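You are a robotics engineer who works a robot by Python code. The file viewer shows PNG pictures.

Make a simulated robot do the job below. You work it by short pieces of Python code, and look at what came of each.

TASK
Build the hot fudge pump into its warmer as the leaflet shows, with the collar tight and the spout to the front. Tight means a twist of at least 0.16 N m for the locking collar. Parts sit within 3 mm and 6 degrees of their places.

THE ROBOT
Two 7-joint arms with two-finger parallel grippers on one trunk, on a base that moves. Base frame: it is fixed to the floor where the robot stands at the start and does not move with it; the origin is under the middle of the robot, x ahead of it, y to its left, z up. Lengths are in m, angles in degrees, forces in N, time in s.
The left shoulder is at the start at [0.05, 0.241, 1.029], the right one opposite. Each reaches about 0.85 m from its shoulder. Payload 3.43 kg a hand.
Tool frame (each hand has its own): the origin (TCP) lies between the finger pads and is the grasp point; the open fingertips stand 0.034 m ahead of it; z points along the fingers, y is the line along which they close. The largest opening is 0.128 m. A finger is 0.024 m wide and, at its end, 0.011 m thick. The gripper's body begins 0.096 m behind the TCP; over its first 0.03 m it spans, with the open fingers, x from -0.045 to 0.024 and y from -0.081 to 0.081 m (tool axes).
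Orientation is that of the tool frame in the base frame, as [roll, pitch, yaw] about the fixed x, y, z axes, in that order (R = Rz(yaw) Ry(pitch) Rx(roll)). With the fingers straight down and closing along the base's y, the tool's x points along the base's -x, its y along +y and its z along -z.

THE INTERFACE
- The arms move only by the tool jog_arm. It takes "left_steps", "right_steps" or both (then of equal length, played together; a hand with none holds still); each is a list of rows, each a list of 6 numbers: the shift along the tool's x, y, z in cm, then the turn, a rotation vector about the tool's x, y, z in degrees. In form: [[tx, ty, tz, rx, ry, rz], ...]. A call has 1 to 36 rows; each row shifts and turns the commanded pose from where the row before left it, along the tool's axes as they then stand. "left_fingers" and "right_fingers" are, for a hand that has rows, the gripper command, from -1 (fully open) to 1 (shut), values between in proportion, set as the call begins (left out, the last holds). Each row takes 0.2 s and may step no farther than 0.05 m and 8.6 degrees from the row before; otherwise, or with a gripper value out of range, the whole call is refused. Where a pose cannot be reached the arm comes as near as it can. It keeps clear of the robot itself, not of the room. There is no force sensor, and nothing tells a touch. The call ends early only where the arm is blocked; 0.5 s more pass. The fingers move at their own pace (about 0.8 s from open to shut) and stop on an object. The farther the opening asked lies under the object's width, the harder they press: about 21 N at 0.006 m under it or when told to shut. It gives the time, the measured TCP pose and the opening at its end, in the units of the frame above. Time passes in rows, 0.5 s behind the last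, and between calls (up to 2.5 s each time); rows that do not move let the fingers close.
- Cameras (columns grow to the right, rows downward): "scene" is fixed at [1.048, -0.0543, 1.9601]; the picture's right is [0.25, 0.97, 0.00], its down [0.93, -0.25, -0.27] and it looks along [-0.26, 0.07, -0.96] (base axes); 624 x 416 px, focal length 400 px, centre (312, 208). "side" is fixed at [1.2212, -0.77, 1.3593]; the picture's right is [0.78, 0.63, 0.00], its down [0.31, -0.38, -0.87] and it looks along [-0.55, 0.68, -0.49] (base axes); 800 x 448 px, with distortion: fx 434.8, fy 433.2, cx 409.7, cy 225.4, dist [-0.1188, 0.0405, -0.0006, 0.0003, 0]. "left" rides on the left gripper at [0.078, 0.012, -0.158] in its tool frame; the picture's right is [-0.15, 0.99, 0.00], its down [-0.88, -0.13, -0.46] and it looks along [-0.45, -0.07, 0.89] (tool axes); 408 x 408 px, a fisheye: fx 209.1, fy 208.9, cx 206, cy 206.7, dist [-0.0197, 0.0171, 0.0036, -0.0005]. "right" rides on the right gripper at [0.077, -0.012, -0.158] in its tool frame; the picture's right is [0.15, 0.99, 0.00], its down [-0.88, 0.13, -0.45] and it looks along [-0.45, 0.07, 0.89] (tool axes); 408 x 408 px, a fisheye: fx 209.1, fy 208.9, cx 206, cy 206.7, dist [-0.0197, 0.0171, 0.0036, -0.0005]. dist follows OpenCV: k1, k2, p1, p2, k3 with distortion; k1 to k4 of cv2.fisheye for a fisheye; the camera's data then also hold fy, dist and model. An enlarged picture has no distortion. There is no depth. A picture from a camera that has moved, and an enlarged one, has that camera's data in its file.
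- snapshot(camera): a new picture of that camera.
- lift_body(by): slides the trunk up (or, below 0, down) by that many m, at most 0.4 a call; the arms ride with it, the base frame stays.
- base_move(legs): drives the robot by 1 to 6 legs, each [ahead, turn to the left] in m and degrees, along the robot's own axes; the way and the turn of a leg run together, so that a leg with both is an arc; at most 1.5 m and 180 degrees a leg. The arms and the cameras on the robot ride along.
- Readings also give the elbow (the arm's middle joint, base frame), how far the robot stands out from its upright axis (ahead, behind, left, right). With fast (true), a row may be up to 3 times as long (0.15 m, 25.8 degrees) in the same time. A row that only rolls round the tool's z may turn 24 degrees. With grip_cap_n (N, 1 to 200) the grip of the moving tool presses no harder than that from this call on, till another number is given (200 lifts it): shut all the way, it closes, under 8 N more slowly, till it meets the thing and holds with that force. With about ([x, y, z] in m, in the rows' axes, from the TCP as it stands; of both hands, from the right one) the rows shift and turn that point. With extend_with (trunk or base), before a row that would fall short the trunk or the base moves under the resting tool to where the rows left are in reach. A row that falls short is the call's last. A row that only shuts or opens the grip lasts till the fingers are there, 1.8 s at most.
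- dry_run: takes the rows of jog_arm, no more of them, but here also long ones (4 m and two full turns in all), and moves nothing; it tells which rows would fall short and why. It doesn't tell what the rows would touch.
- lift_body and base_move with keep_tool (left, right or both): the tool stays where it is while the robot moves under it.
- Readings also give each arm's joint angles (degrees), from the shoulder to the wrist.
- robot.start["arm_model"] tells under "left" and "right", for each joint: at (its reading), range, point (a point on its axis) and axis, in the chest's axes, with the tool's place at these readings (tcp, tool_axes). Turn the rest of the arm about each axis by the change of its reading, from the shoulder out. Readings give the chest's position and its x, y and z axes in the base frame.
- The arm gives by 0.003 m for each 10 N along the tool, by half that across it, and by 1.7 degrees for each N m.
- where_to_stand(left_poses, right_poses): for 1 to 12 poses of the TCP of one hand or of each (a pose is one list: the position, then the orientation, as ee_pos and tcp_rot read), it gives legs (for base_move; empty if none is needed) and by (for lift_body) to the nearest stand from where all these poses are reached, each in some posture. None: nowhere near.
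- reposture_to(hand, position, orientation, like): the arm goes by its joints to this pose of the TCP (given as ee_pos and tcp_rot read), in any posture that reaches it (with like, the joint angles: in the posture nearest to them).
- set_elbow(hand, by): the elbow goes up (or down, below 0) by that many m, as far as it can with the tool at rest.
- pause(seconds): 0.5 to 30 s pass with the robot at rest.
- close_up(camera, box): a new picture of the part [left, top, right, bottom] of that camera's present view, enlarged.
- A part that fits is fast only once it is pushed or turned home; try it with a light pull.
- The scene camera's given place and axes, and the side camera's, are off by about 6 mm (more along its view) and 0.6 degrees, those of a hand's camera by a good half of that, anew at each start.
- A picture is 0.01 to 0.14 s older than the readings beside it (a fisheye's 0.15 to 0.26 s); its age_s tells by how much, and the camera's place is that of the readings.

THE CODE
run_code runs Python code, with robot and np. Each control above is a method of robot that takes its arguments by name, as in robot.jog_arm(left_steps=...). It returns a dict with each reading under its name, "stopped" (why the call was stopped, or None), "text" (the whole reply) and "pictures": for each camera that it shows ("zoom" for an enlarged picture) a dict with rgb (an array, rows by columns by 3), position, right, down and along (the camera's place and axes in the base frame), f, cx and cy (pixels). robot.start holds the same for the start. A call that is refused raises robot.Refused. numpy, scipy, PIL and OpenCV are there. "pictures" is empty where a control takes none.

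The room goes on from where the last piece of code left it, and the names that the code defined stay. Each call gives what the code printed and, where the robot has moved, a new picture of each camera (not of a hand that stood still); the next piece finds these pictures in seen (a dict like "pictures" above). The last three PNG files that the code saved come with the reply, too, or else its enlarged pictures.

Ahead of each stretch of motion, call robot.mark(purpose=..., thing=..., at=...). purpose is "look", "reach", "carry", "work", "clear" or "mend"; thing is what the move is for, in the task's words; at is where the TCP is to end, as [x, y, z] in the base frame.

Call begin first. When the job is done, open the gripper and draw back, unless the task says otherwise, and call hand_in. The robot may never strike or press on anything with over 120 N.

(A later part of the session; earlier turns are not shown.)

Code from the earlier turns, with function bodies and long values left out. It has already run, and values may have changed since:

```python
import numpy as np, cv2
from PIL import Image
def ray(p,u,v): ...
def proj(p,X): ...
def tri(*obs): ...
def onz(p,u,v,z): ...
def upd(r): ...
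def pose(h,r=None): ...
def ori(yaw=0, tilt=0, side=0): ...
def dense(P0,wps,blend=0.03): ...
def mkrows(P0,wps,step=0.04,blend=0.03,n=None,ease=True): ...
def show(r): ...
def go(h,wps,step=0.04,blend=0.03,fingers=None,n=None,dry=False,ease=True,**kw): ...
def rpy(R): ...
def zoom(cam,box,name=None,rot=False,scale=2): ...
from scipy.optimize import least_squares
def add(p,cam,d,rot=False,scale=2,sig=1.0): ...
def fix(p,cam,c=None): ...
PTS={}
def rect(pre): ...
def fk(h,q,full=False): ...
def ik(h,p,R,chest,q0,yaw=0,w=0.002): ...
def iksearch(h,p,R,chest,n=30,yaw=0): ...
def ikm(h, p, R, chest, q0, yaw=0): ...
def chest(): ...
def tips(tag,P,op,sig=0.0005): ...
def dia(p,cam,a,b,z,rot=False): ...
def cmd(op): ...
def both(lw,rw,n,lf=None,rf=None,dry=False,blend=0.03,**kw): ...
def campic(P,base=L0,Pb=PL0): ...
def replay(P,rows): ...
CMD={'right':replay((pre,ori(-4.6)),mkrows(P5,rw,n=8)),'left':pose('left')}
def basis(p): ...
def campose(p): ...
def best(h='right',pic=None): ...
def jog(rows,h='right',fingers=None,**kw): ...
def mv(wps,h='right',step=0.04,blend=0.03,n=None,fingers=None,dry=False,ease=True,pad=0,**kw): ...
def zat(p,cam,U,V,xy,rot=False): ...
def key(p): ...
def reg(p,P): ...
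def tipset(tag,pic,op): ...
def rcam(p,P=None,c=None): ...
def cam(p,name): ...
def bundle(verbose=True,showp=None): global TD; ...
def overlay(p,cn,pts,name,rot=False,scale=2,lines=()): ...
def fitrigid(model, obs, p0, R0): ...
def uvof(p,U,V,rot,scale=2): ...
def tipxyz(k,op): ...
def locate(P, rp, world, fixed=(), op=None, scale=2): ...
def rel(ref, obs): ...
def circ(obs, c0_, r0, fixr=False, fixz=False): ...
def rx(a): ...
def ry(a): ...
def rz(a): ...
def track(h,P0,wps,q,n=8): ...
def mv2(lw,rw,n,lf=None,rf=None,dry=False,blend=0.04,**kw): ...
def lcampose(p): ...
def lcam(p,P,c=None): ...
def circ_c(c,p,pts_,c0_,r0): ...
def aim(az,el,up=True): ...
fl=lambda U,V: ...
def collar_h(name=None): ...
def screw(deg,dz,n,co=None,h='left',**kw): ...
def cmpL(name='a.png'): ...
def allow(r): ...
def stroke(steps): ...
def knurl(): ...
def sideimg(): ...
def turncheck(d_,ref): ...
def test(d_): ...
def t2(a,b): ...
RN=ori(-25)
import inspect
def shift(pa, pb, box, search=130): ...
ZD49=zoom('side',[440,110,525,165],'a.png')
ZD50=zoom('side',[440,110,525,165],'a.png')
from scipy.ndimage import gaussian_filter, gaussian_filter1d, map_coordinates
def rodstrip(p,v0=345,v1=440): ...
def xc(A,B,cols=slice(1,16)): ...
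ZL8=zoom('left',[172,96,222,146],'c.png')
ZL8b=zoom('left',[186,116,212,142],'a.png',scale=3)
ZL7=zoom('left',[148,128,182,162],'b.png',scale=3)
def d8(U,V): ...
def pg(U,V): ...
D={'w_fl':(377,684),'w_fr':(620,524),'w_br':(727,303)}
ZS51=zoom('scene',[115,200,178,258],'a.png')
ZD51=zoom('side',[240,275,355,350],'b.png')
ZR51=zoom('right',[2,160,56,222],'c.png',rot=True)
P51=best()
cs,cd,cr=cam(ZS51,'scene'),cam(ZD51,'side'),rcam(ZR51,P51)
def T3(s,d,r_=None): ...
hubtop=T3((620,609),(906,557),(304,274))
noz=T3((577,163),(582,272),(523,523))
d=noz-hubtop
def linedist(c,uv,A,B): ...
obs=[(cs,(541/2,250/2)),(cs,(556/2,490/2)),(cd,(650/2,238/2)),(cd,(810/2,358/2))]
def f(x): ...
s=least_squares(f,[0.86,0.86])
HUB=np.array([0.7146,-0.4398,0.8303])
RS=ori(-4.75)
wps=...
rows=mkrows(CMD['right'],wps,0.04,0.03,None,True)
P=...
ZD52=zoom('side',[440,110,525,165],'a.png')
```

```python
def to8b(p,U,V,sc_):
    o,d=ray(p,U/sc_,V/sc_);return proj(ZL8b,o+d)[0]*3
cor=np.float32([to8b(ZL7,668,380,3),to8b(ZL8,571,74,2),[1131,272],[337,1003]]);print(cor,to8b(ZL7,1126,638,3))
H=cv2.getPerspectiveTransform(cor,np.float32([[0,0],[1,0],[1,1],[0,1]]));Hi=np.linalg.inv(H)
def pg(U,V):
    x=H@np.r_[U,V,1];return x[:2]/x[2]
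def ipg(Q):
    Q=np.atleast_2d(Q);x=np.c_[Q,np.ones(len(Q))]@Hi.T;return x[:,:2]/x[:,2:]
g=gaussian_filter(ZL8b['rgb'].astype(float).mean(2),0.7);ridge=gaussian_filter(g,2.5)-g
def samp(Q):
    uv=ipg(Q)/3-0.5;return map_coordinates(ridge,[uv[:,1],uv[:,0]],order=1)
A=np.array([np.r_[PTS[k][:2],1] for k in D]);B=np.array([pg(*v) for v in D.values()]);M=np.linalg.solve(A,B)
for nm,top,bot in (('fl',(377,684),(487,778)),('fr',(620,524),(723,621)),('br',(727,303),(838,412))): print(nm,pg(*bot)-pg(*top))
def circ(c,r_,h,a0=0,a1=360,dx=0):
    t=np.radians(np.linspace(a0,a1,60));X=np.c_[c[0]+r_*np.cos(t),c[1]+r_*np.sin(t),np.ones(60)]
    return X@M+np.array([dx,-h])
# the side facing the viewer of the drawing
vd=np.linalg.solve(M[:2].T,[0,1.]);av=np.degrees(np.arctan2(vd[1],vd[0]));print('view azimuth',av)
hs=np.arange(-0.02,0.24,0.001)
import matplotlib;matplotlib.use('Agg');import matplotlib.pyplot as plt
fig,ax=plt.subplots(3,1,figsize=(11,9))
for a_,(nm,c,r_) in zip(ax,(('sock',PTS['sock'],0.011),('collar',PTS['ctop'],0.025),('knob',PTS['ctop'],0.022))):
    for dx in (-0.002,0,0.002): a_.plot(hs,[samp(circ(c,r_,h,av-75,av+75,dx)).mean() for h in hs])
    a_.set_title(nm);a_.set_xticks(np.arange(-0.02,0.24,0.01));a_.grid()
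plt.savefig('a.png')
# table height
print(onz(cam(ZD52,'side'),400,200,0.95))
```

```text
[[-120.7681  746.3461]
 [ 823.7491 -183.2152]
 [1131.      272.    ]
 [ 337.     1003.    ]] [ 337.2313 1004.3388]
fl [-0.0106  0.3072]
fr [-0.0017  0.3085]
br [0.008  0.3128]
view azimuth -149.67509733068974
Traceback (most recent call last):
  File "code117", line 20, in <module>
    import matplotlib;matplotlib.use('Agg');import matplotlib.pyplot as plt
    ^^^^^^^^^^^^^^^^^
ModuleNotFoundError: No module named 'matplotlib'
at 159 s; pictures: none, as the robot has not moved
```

```python
from scipy.signal import find_peaks
for nm,c,r_ in (('sock',PTS['sock'],0.011),('collar',PTS['ctop'],0.025),('knob',PTS['ctop'],0.022)):
    for side_,aa in (('near',av),('far',av+180)):
        y=np.array([samp(circ(c,r_,h,aa-75,aa+75,0)).mean() for h in hs]);pk,_=find_peaks(y,height=3)
        print(nm,side_,[(round(hs[i],3),round(y[i],1)) for i in pk])
sv=1.87
im=Image.fromarray(ZL8b['rgb']).crop((120,105,215,215)).resize((950,1100),Image.BICUBIC);from PIL import ImageDraw;dr=ImageDraw.Draw(im)
for c,r_,z in ((PTS['sock'],0.011,0.9759),(PTS['sock'],0.011,0.9526),(PTS['ctop'],0.025,0.9832),(PTS['ctop'],0.022,1.0452+0.0047),(PTS['ctop'],0.022,1.0452-0.0047)):
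    uv=(ipg(circ(c,r_,(z-0.9491)*sv))/3-[120,105])*10;dr.line([tuple(x) for x in uv],fill=(0,255,0),width=2)
im.save('a.png')
ZD52b=zoom('side',[430,125,530,190],'b.png')
```

```text
sock near [(np.float64(0.01), np.float64(12.2)), (np.float64(0.055), np.float64(15.0)), (np.float64(0.109), np.float64(7.7)), (np.float64(0.144), np.float64(8.0)), (np.float64(0.179), np.float64(20.9))]
sock far [(np.float64(-0.011), np.float64(4.5)), (np.float64(0.045), np.float64(17.1)), (np.float64(0.083), np.float64(5.2)), (np.float64(0.131), np.float64(4.5)), (np.float64(0.157), np.float64(19.3)), (np.float64(0.191), np.float64(5.2)), (np.float64(0.219), np.float64(11.7))]
collar near [(np.float64(0.021), np.float64(15.6)), (np.float64(0.063), np.float64(10.8)), (np.float64(0.189), np.float64(9.9)), (np.float64(0.216), np.float64(5.6))]
collar far [(np.float64(0.005), np.float64(5.4)), (np.float64(0.062), np.float64(13.3)), (np.float64(0.159), np.float64(5.4)), (np.float64(0.188), np.float64(19.4))]
knob near [(np.float64(0.015), np.float64(17.1)), (np.float64(0.058), np.float64(8.7)), (np.float64(0.183), np.float64(14.4)), (np.float64(0.213), np.float64(8.5))]
knob far [(np.float64(0.008), np.float64(3.1)), (np.float64(0.067), np.float64(11.9)), (np.float64(0.161), np.float64(8.7)), (np.float64(0.193), np.float64(27.3))]
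at 159 s; pictures: a.png, b.png
```

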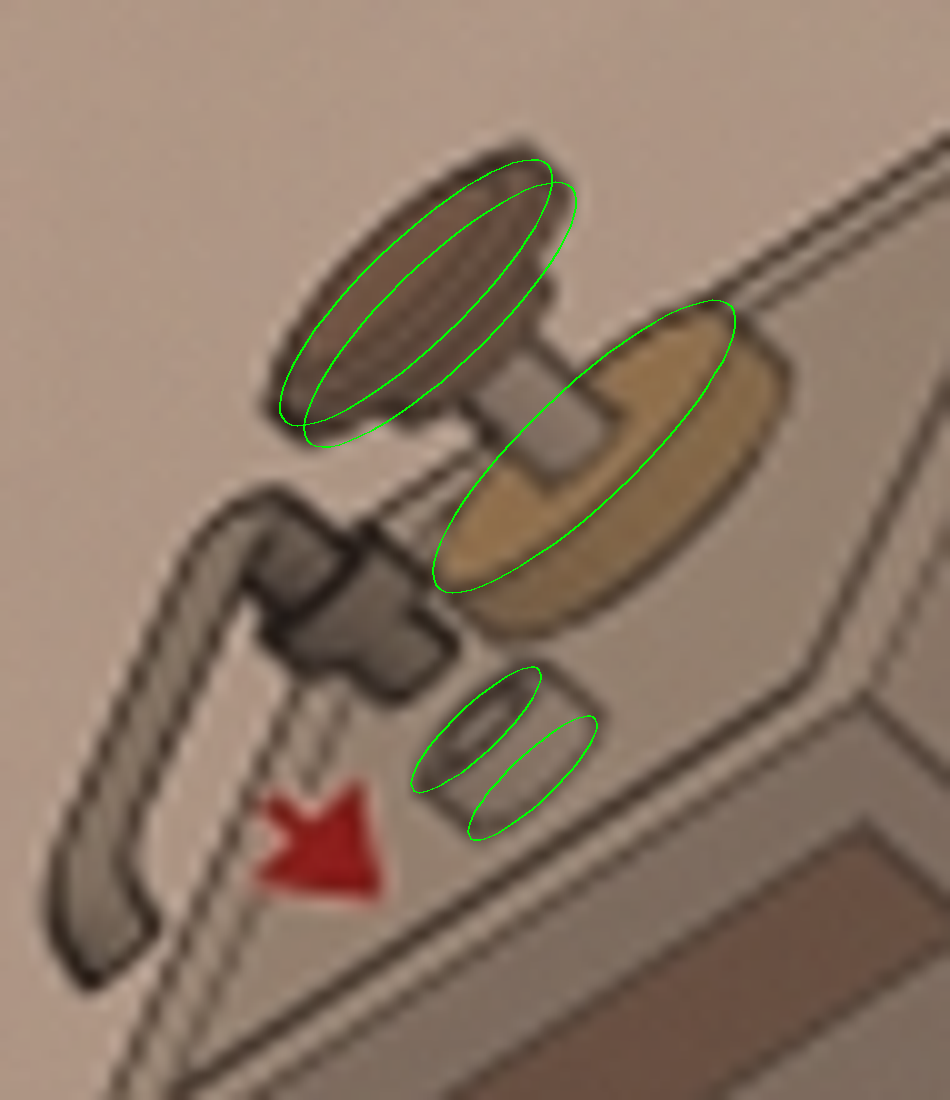

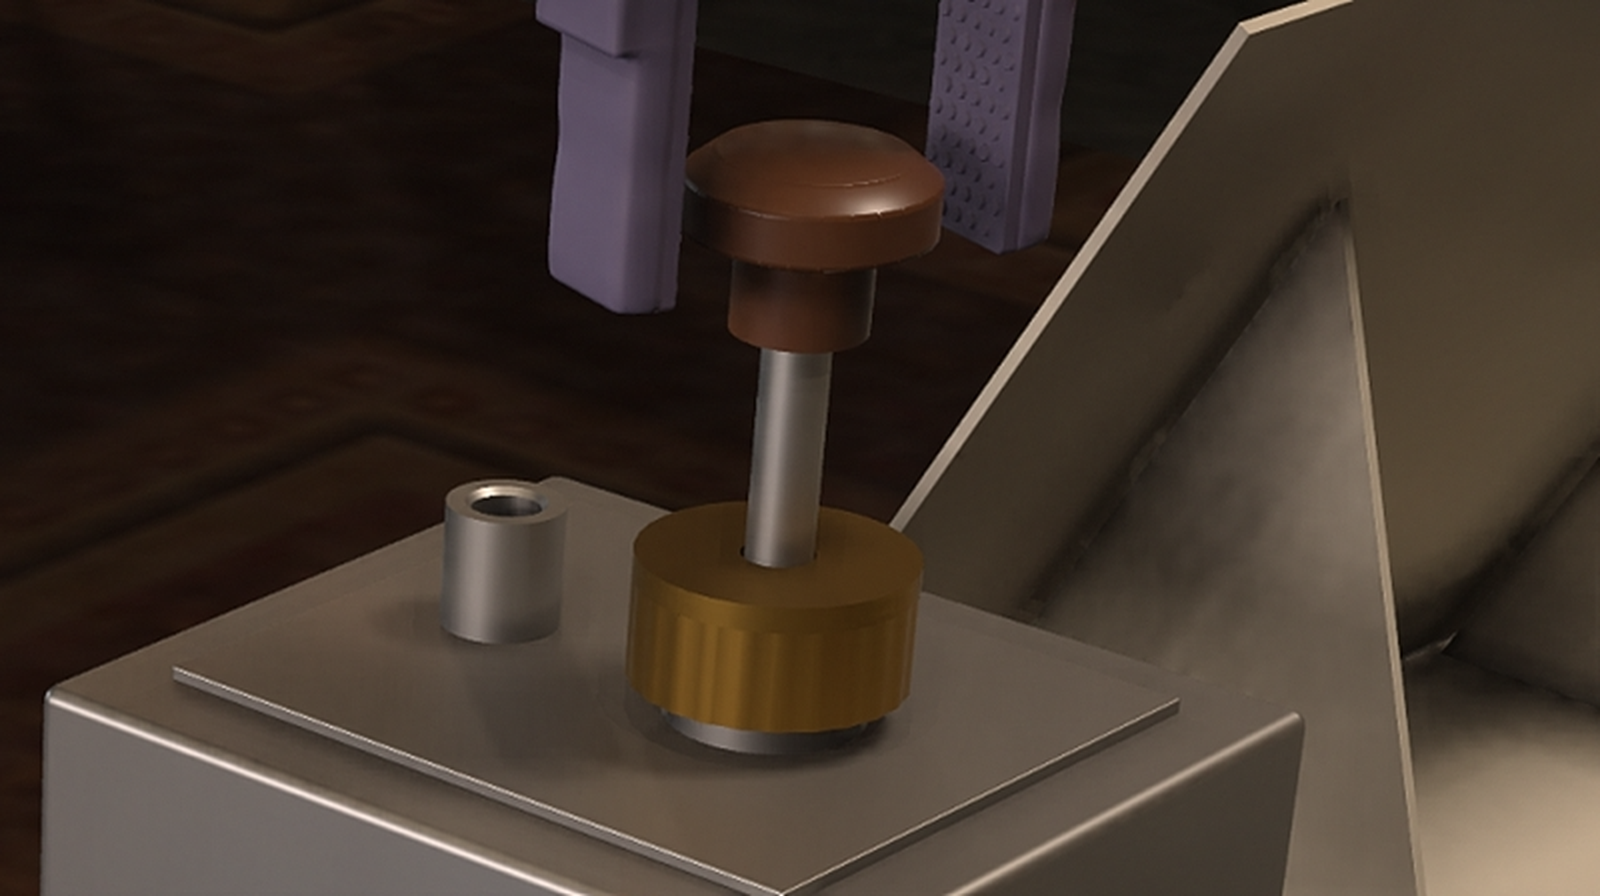

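```python
wps=[(np.array([0.7468,0.0675,1.128]),RN),(np.array([0.735,-0.02,1.115]),ori(-22)),(np.array([0.716,-0.41,0.955]),RS),(np.r_[HUB[:2],0.905],RS)]
robot.mark(purpose='reach',thing='spout',at=[HUB[0],HUB[1],0.849])
r=mv(wps)
P53=best()
ZD53=zoom('side',[240,240,400,345],'a.png')
ZR53=zoom('right',[140,70,270,230],'b.png',rot=True)
```

```text
stopped None t 162.9 open 0.0634 q [89.1, 76.0, -96.0, 100.3, -91.6, 83.4, -151.4]
 cmd [ 0.7146 -0.4398  0.905 ] best [ 0.7147 -0.4392  0.9028] diff mm [ 0.1  0.6 -2.2] rot diff [-0.19  0.03 -0.11] rpy [-179.81   -0.01  175.14]
at 163 s; pictures: scene, right, side, a.png, b.png
```

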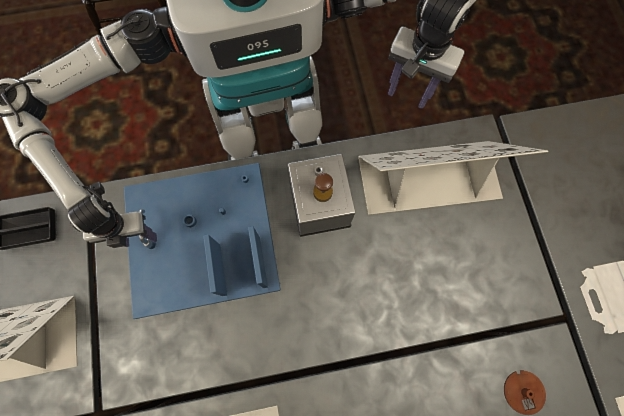

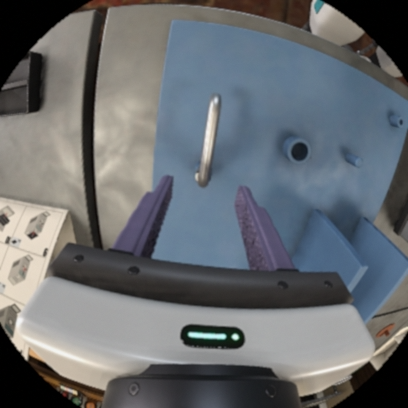

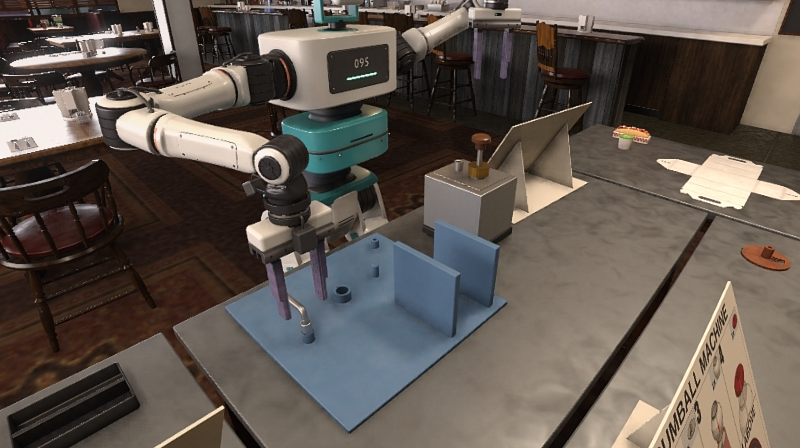

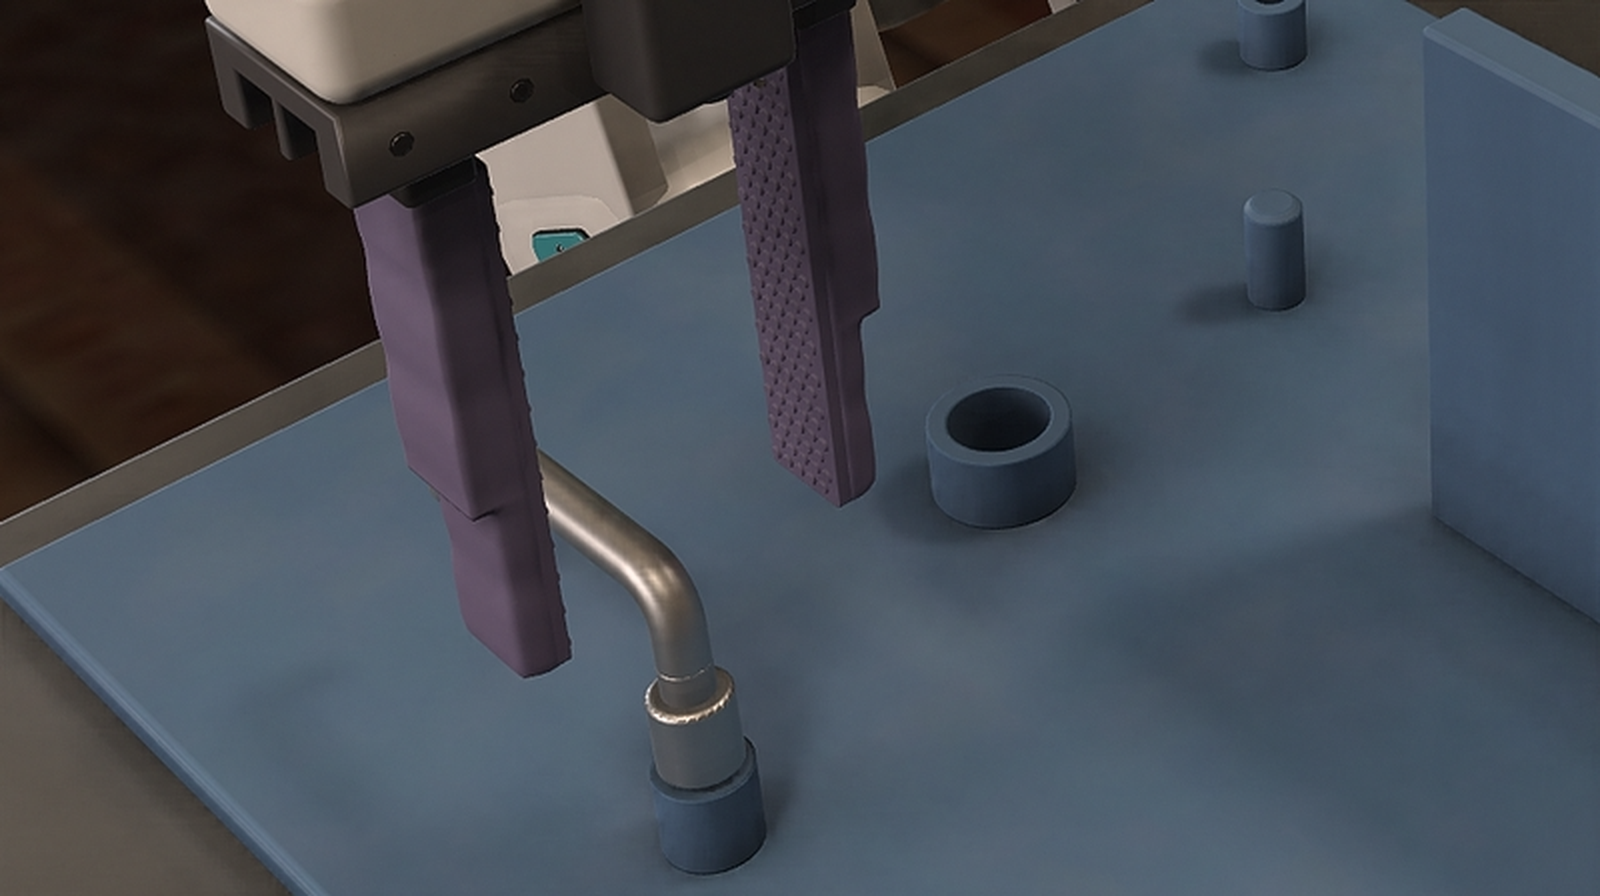

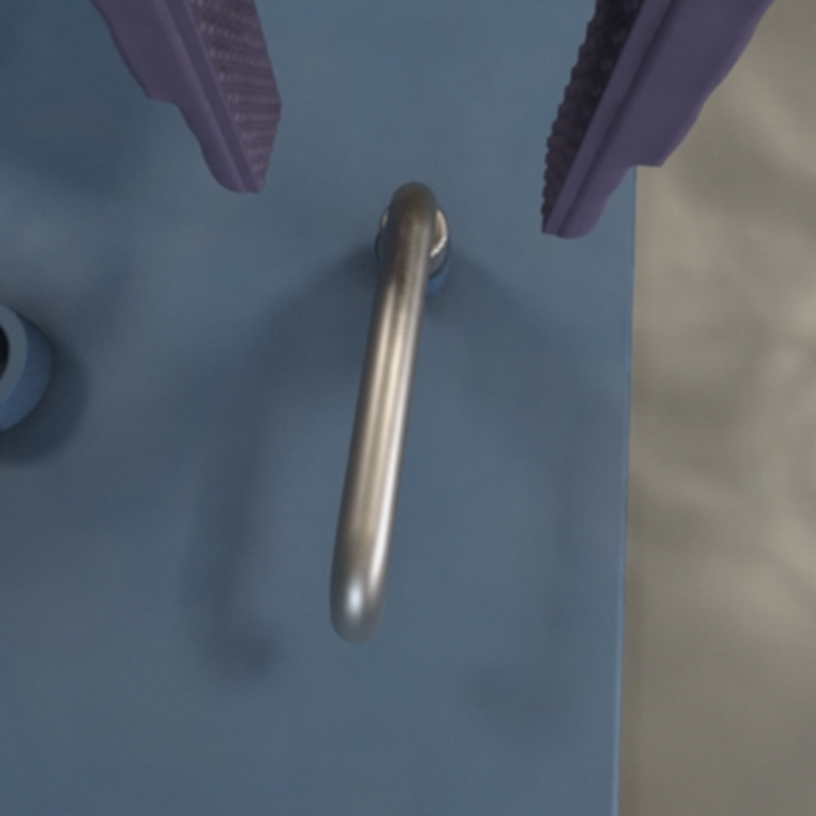

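```python
PTS['hub']=hubtop.copy();PTS['noz']=noz.copy()
Q53=locate(P53,ZR53,{'hub':(413,232)},[(ZD53,'side','Lf',841,505,2),(ZD53,'side','Rf',570,657,2)],0.0634)
print('hub in tool',Q53[1].inv().apply(hubtop-Q53[0]))
c=rcam(ZR53,Q53)
for U,V in ((405,280),(385,400),(360,560)):
    X=onz(c,*uvof(ZR53,U,V,True),0.857);print(Q53[1].inv().apply(X-Q53[0]))
```

```text
res [ 1.1  1.4 -0.2  0.1  0.6 -0.4  1.5  0.9  0.4  0.1 -0.2 -0. ] 
hand [ 0.716  -0.4384  0.9031] minus cmd [ 1.4  1.4 -1.9] [-179.82   -0.    175.13]
hub in tool [ 0.0017 -0.0013  0.0729]
[ 0.0235 -0.0029  0.0462]
[ 0.051  -0.0025  0.0462]
[ 0.083  -0.0022  0.0462]
at 163 s; pictures: none, as the robot has not moved
```

```python
tgt=CMD['right'][0]+RS.apply([0.0012,-0.0017,0.0530])
print(tgt)
r=mv([(tgt,RS)],n=6,fingers=cmd(0.046))
P54=best()
ZD54=zoom('side',[255,275,370,350],'a.png')
ZR54=zoom('right',[140,70,270,230],'b.png',rot=True)
```

```text
[ 0.7133 -0.4414  0.852 ]
stopped None t 164.3 open 0.0452 q [86.1, 74.8, -101.6, 98.6, -93.6, 75.0, -151.4]
 cmd [ 0.7133 -0.4414  0.852 ] best [ 0.7134 -0.4406  0.8524] diff mm [0.2 0.8 0.4] rot diff [-0.23  0.06 -0.  ] rpy [-179.76   -0.04  175.25]
at 164 s; pictures: scene, right, side, a.png, b.png
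```

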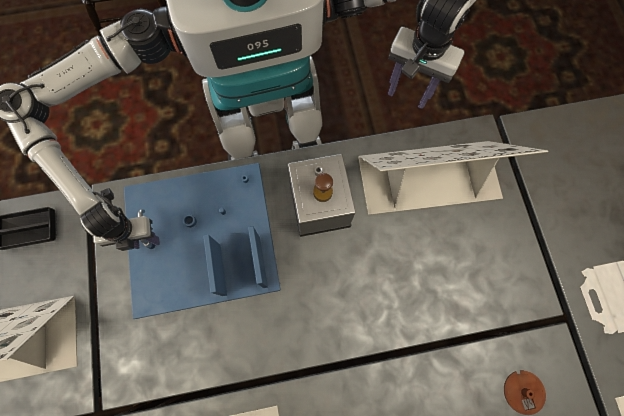

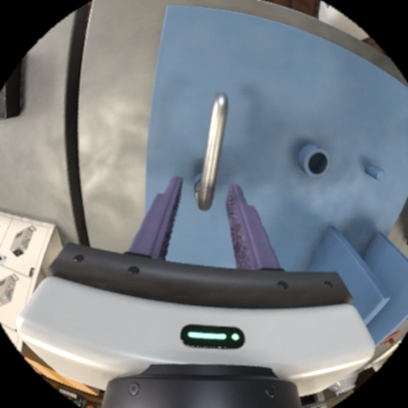

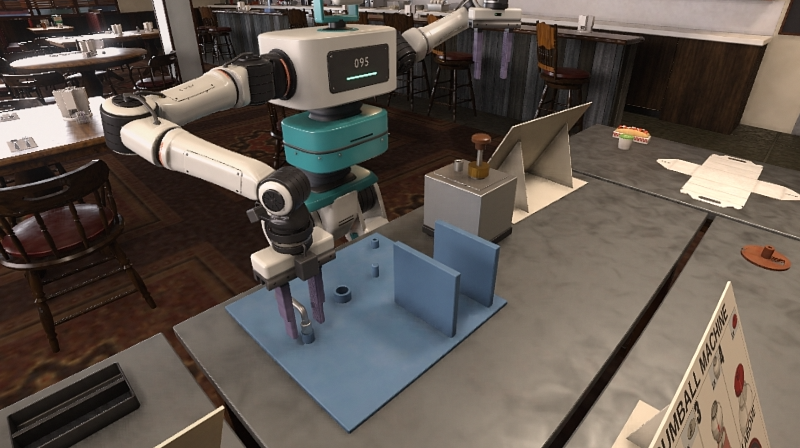

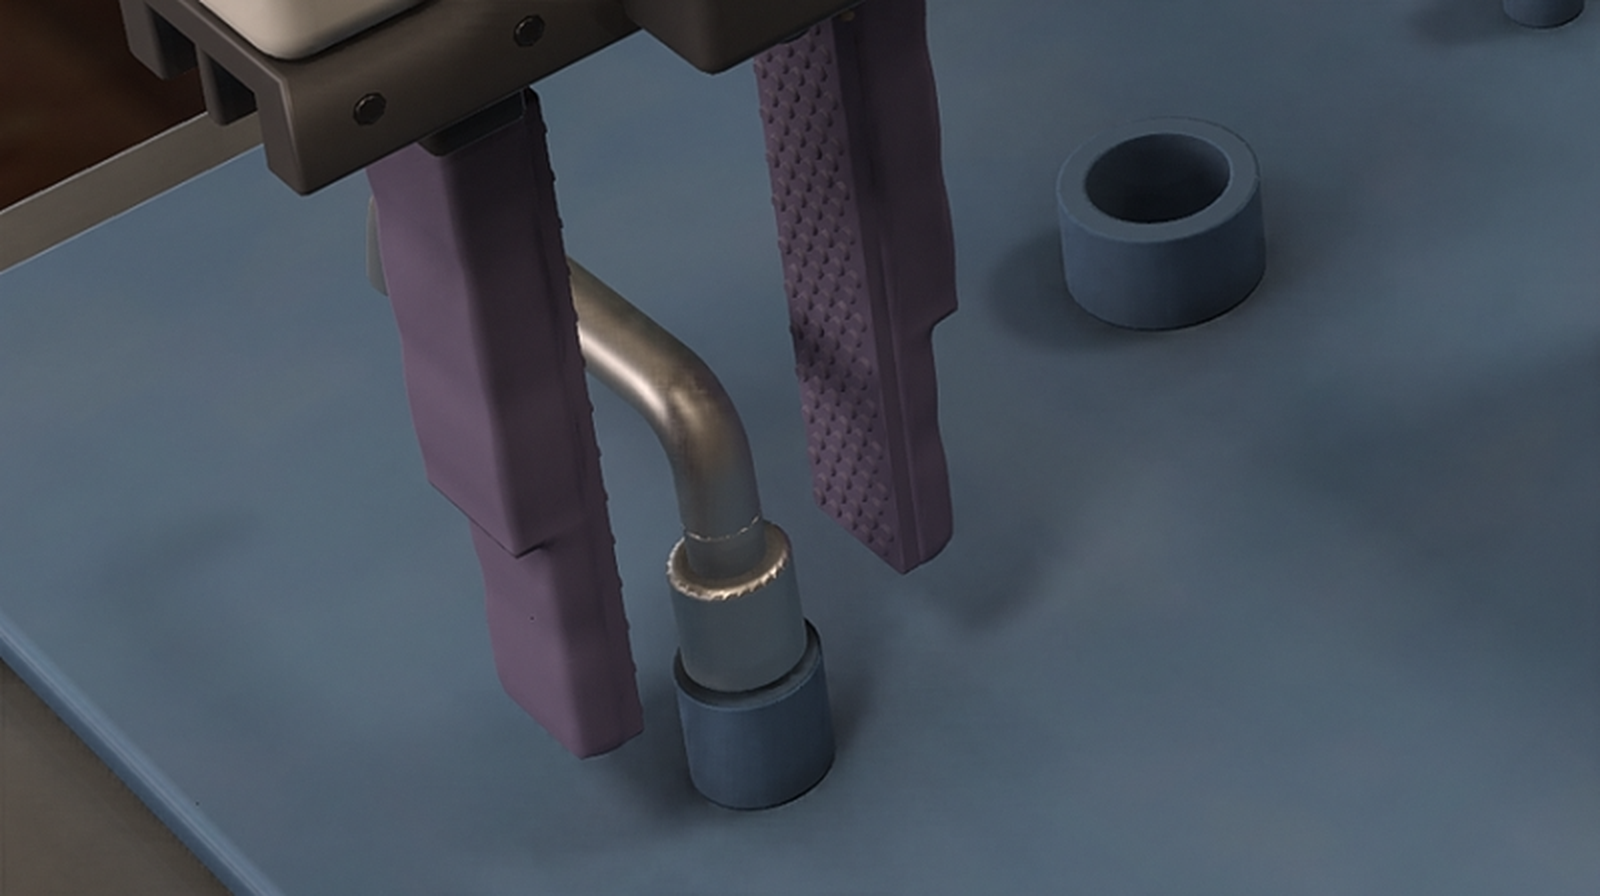

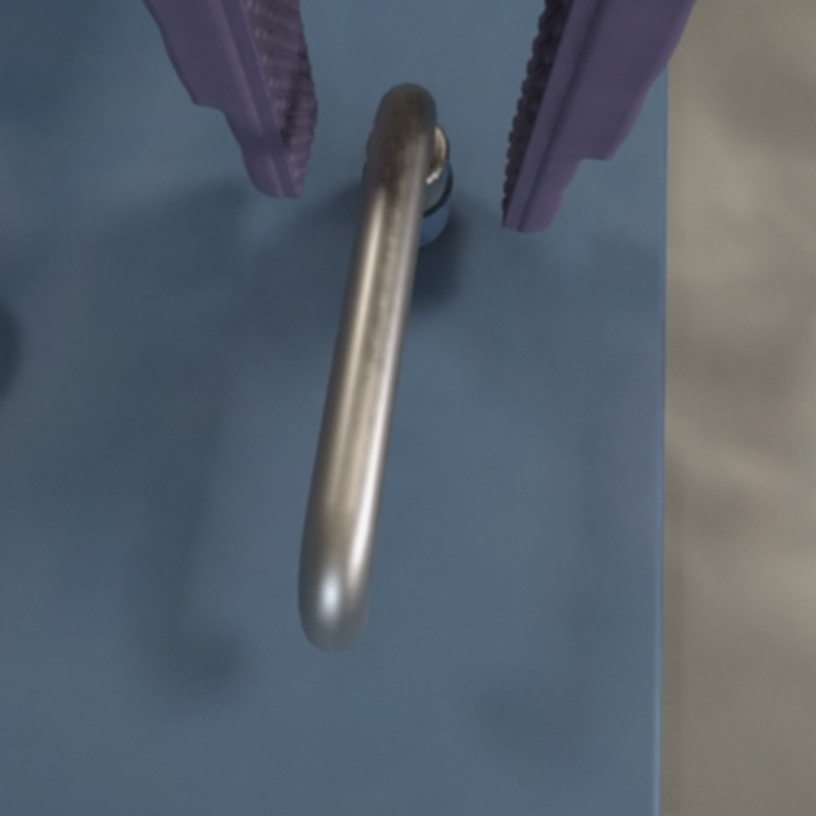

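```python
Q54=locate(P54,ZR54,{'hub':(408,146)},[(ZD54,'side','Lf',905,573,2),(ZD54,'side','Rf',643,733,2)],0.0452)
ht=Q54[1].inv().apply(hubtop-Q54[0]);print('hub in tool',ht)
dy=float(np.clip(ht[1],-0.001,0.001))*100;dz=float(np.clip(ht[2]-0.0192,0,0.0035))*100
r=jog([[0,dy,dz,0,0,0],[0]*6,[0]*6],fingers=1)
P55=best()
ZD55=zoom('side',[255,275,370,350],'a.png')
ZR55=zoom('right',[140,70,270,230],'b.png',rot=True)
```

```text
res [ 0.5  0.3 -0.4  0.7  0.5 -0.6  0.3  0.7  0.4  0.1 -0.   0. ] 
hand [ 0.7137 -0.4399  0.8527] minus cmd [0.4 1.5 0.7] [-179.77   -0.04  175.25]
hub in tool [-0.0006  0.0002  0.0225]
stopped None t 165.3 open 0.0177 q [85.6, 74.6, -101.7, 98.5, -93.8, 74.5, -151.3]
 cmd [ 0.7133 -0.4412  0.8487] best [ 0.7132 -0.4403  0.8485] diff mm [-0.1  0.8 -0.2] rot diff [-0.18  0.03 -0.04] rpy [-179.82   -0.02  175.21]
at 165 s; pictures: scene, right, side, a.png, b.png
```

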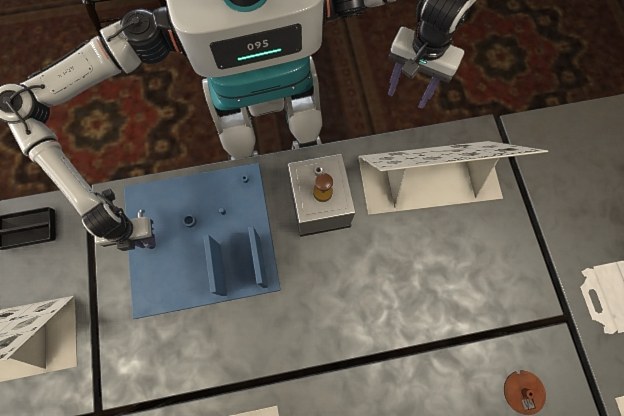

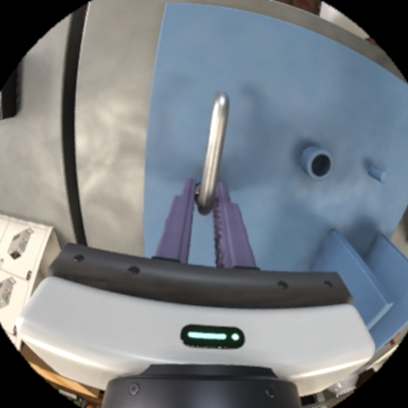

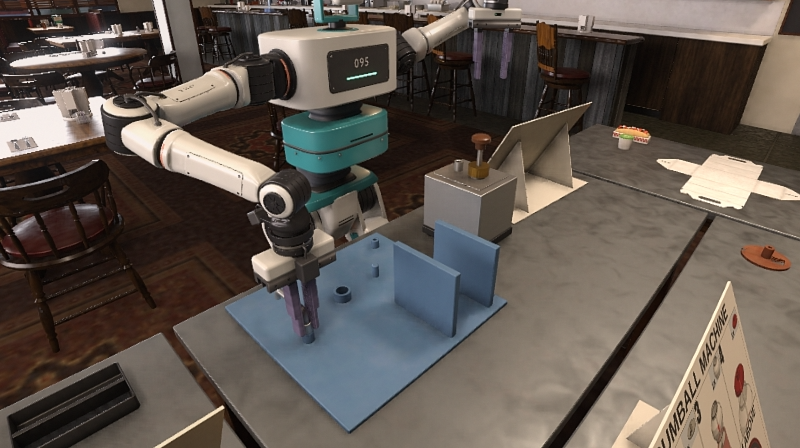

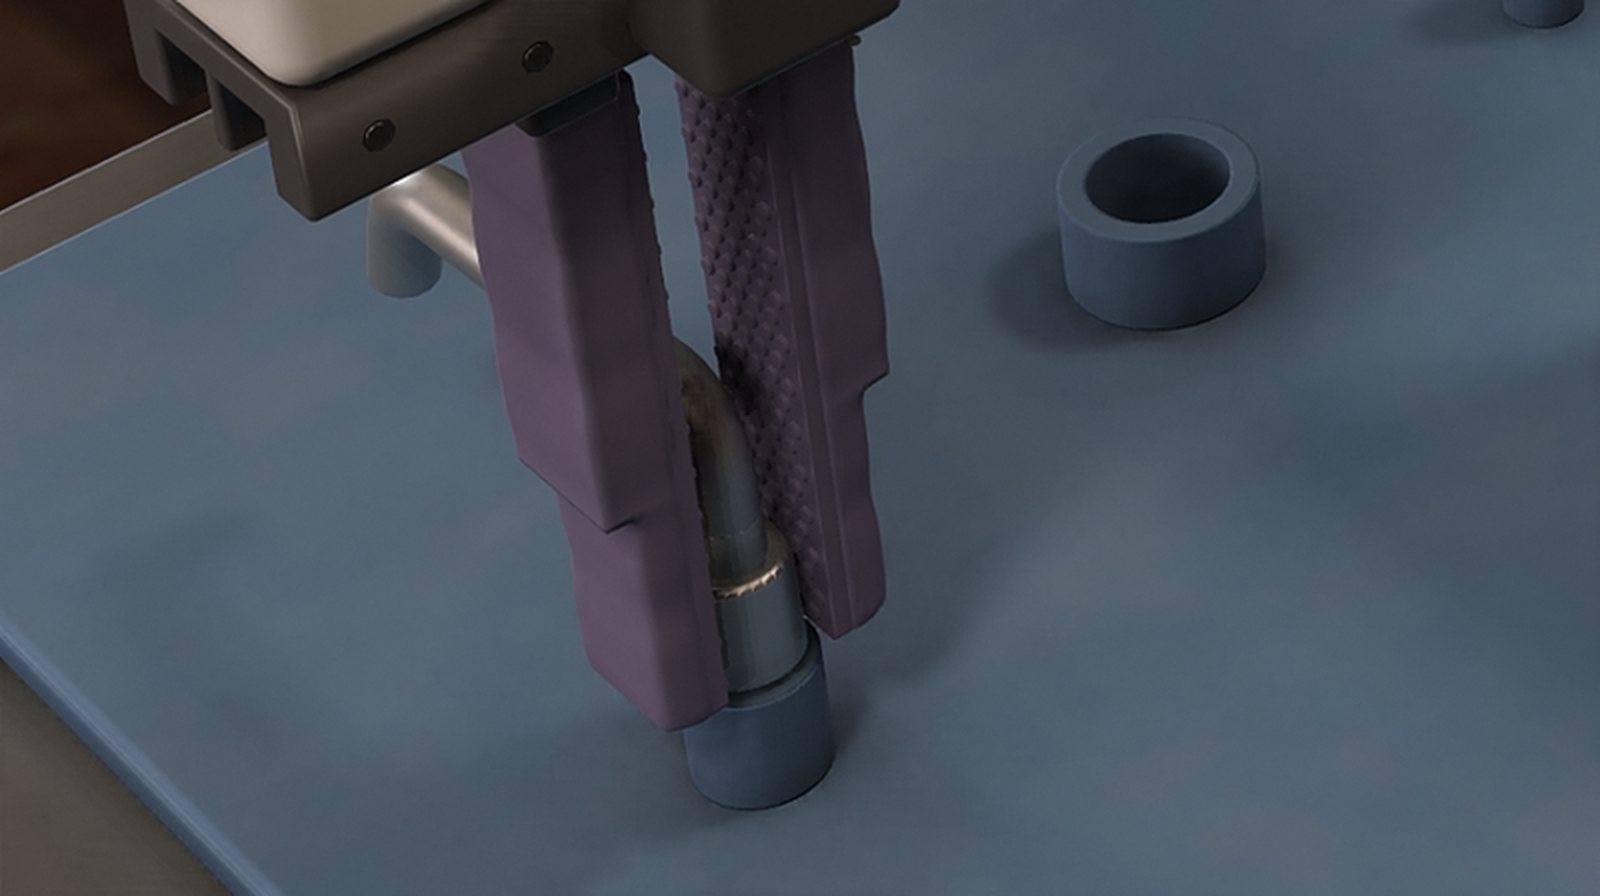

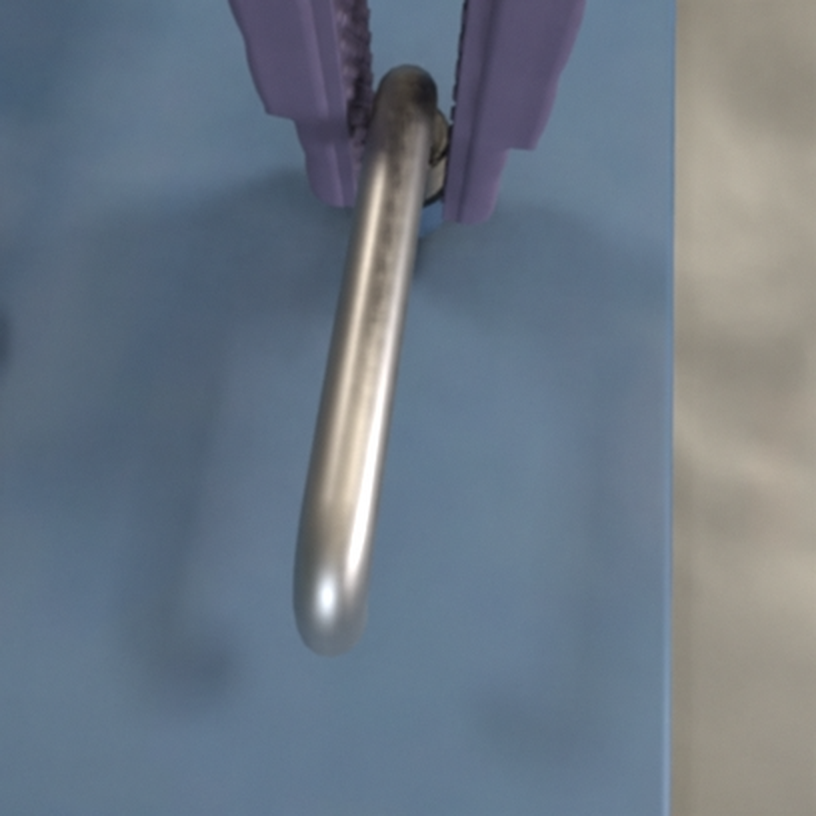

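```python
RT2=ori(-5.3,-2.5)
p0=CMD['right'][0]
wps=[(p0+[0,0,0.055],RS),(np.array([0.70,-0.22,1.035]),ori(-5,-1.5)),(np.array([0.688,-0.03,1.075]),RT2),(np.array([0.6876,0.0735,1.072]),RT2),(np.array([0.6876,0.0735,1.046]),RT2)]
rows=mkrows(CMD['right'],wps,0.034,0.03,None,True)
P=CMD['right']
for r_ in rows:
    P=replay(P,[r_]);print(np.round(P[0],3),end=' ')
if mv(wps,step=0.034,dry=True):
    robot.mark(purpose='carry',thing='spout',at=[0.6876,0.0735,1.013])
    r=mv(wps,step=0.034)
    P56=best()
    ZD56=zoom('side',[420,125,505,180],'a.png')
    ZR56=zoom('right',[140,70,270,230],'b.png',rot=True)
    ZL56=zoom('left',[235,0,305,65],'c.png')
```

```text
[ 0.713 -0.441  0.867] [ 0.713 -0.437  0.898] [ 0.712 -0.415  0.919] [ 0.71  -0.386  0.936] [ 0.708 -0.357  0.953] [ 0.707 -0.329  0.97 ] [ 0.705 -0.3    0.988] [ 0.703 -0.271  1.005] [ 0.701 -0.242  1.022] [ 0.699 -0.212  1.035] [ 0.697 -0.18   1.043] [ 0.695 -0.147  1.05 ] [ 0.693 -0.115  1.057] [ 0.691 -0.082  1.064] [ 0.689 -0.049  1.071] [ 0.688 -0.016  1.074] [0.688 0.017 1.074] [0.688 0.051 1.073] [0.688 0.073 1.061] [0.688 0.074 1.046] 20 every row is in reach
stopped None t 169.7 open 0.0177 q [106.1, -1.1, -89.7, 82.0, -71.5, 92.3, -92.0]
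 cmd [0.6876 0.0735 1.046 ] best [0.688  0.0754 1.0458] diff mm [ 0.4  1.9 -0.2] rot diff [ 0.01 -0.04  0.31] rpy [179.99  -2.46 175.01]
at 170 s; pictures: scene, right, side, a.png, b.png, c.png
```

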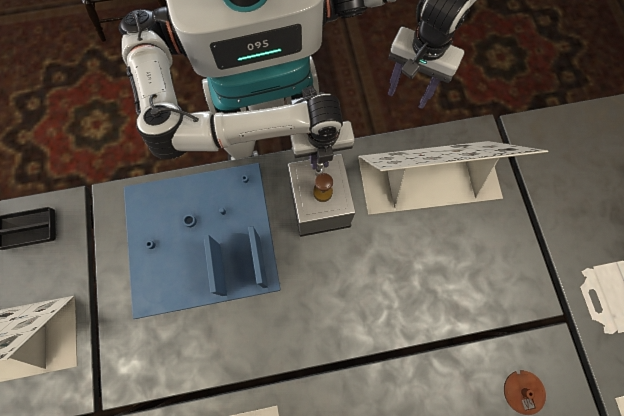

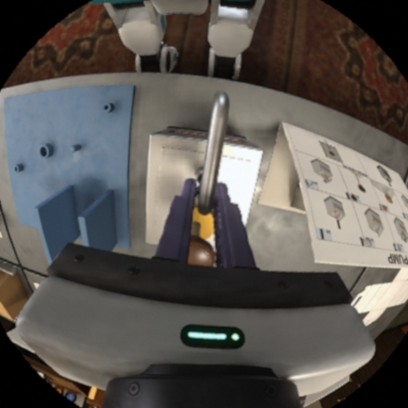

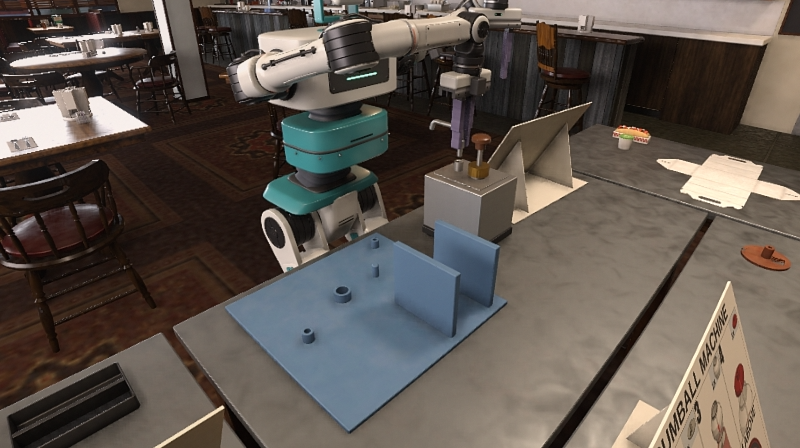

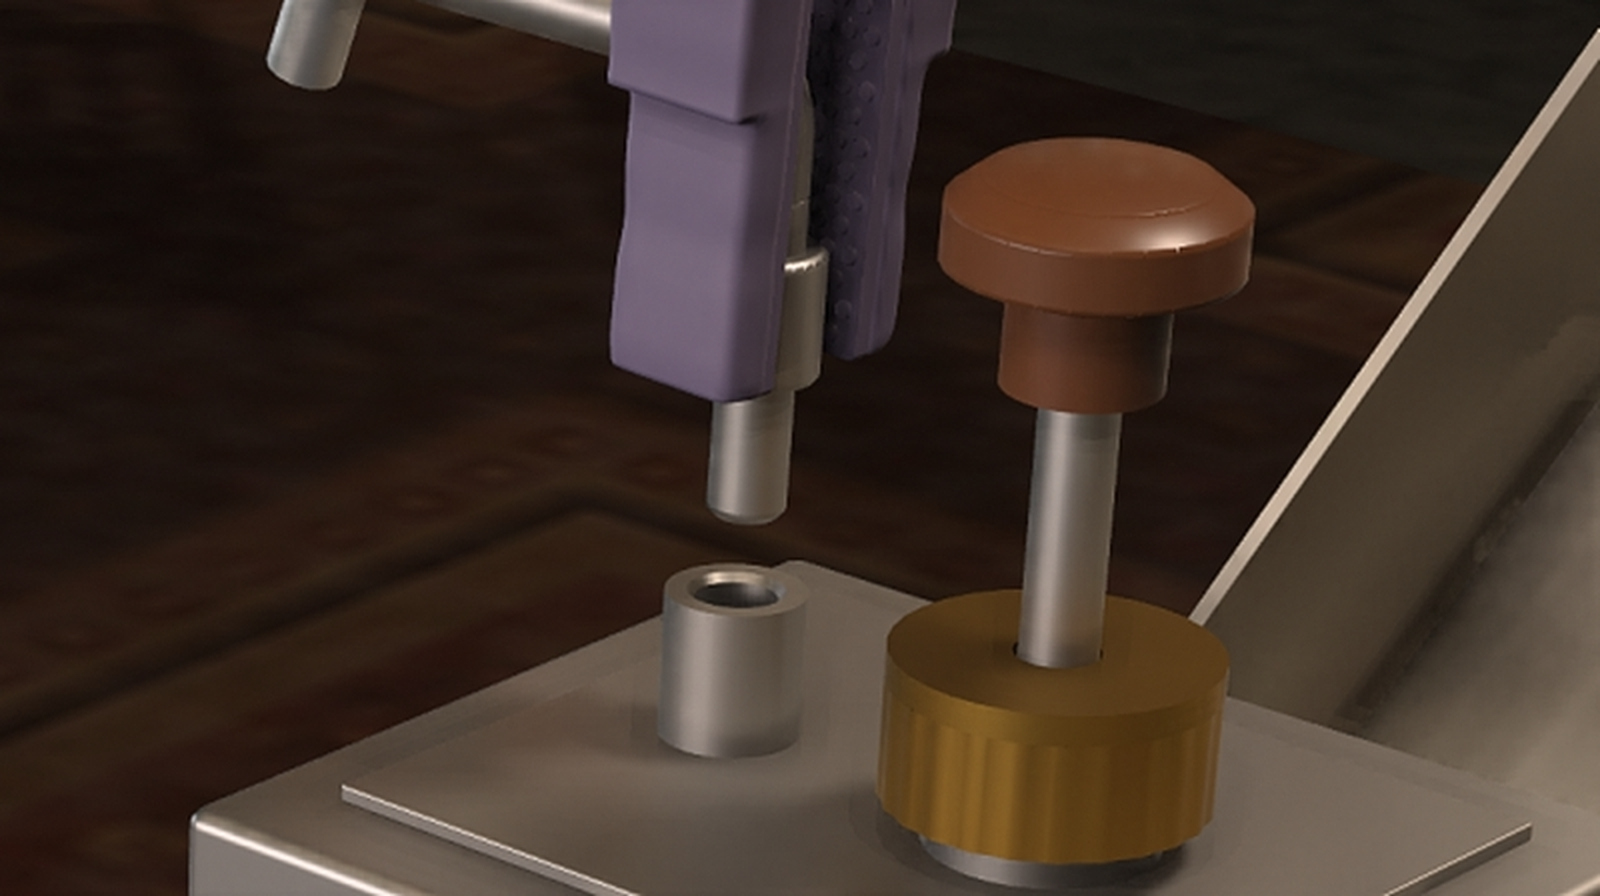

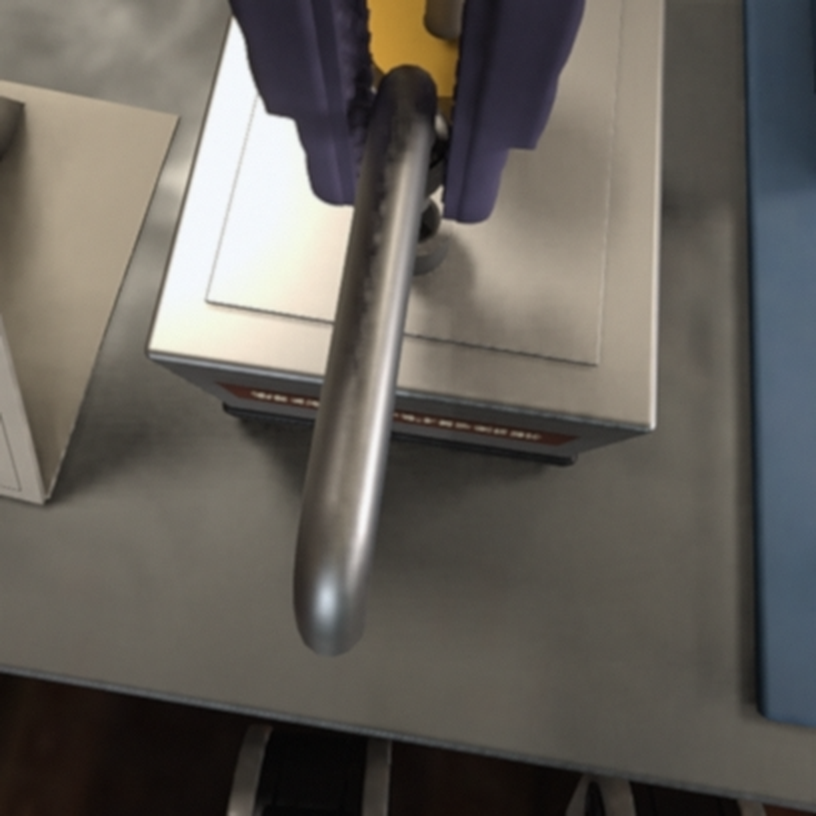

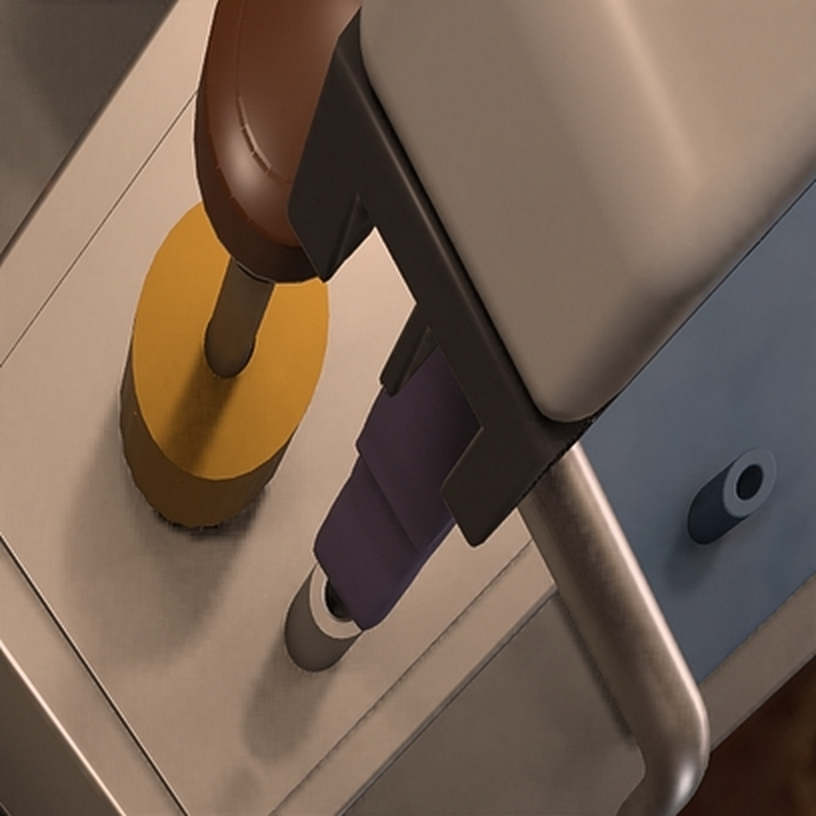

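```python
ZS56=zoom('scene',[300,150,342,182],'a.png')
ZD56b=zoom('side',[435,140,485,176],'b.png')
c=cam(ZD56,'side')
for z in (0.9526,0.9759,0.988,1.008): print(z,proj(c,np.r_[PTS['sock'][:2],z])*2)
c=cam(ZS56,'scene')
for z in (0.9526,0.9759,0.988,1.008): print(z,proj(c,np.r_[PTS['sock'][:2],z])*2)
Q56=locate(P56,ZR56,{'s_fl':(206,302),'s_fr':(599,364),'w_fl':(147,353),'w_fr':(655,429)},[(ZD56,'side','Lf',846,360,2),(ZD56,'side','Rf',774,389,2)],0.0177)
```

```text
0.9526 [[726.188  731.7101]]
0.9759 [[735.2833 589.1802]]
0.988 [[740.0854 513.9268]]
1.008 [[748.1442 387.64  ]]
0.9526 [[564.9858 595.0921]]
0.9759 [[570.2762 512.0736]]
0.988 [[573.1142 467.5382]]
1.008 [[577.9483 391.6813]]
res [ 1.9  1.6 -0.7  0.3  2.9  0.7 -1.7  0.4  2.6 -0.9 -0.9  0.1  0.4  0.9
  1.4  0.4 -0.1 -0.1] 
hand [0.6883 0.0762 1.0471] minus cmd [0.7 2.7 1.1] [179.96  -2.46 175.  ]
at 170 s; pictures: a.png, b.png
```

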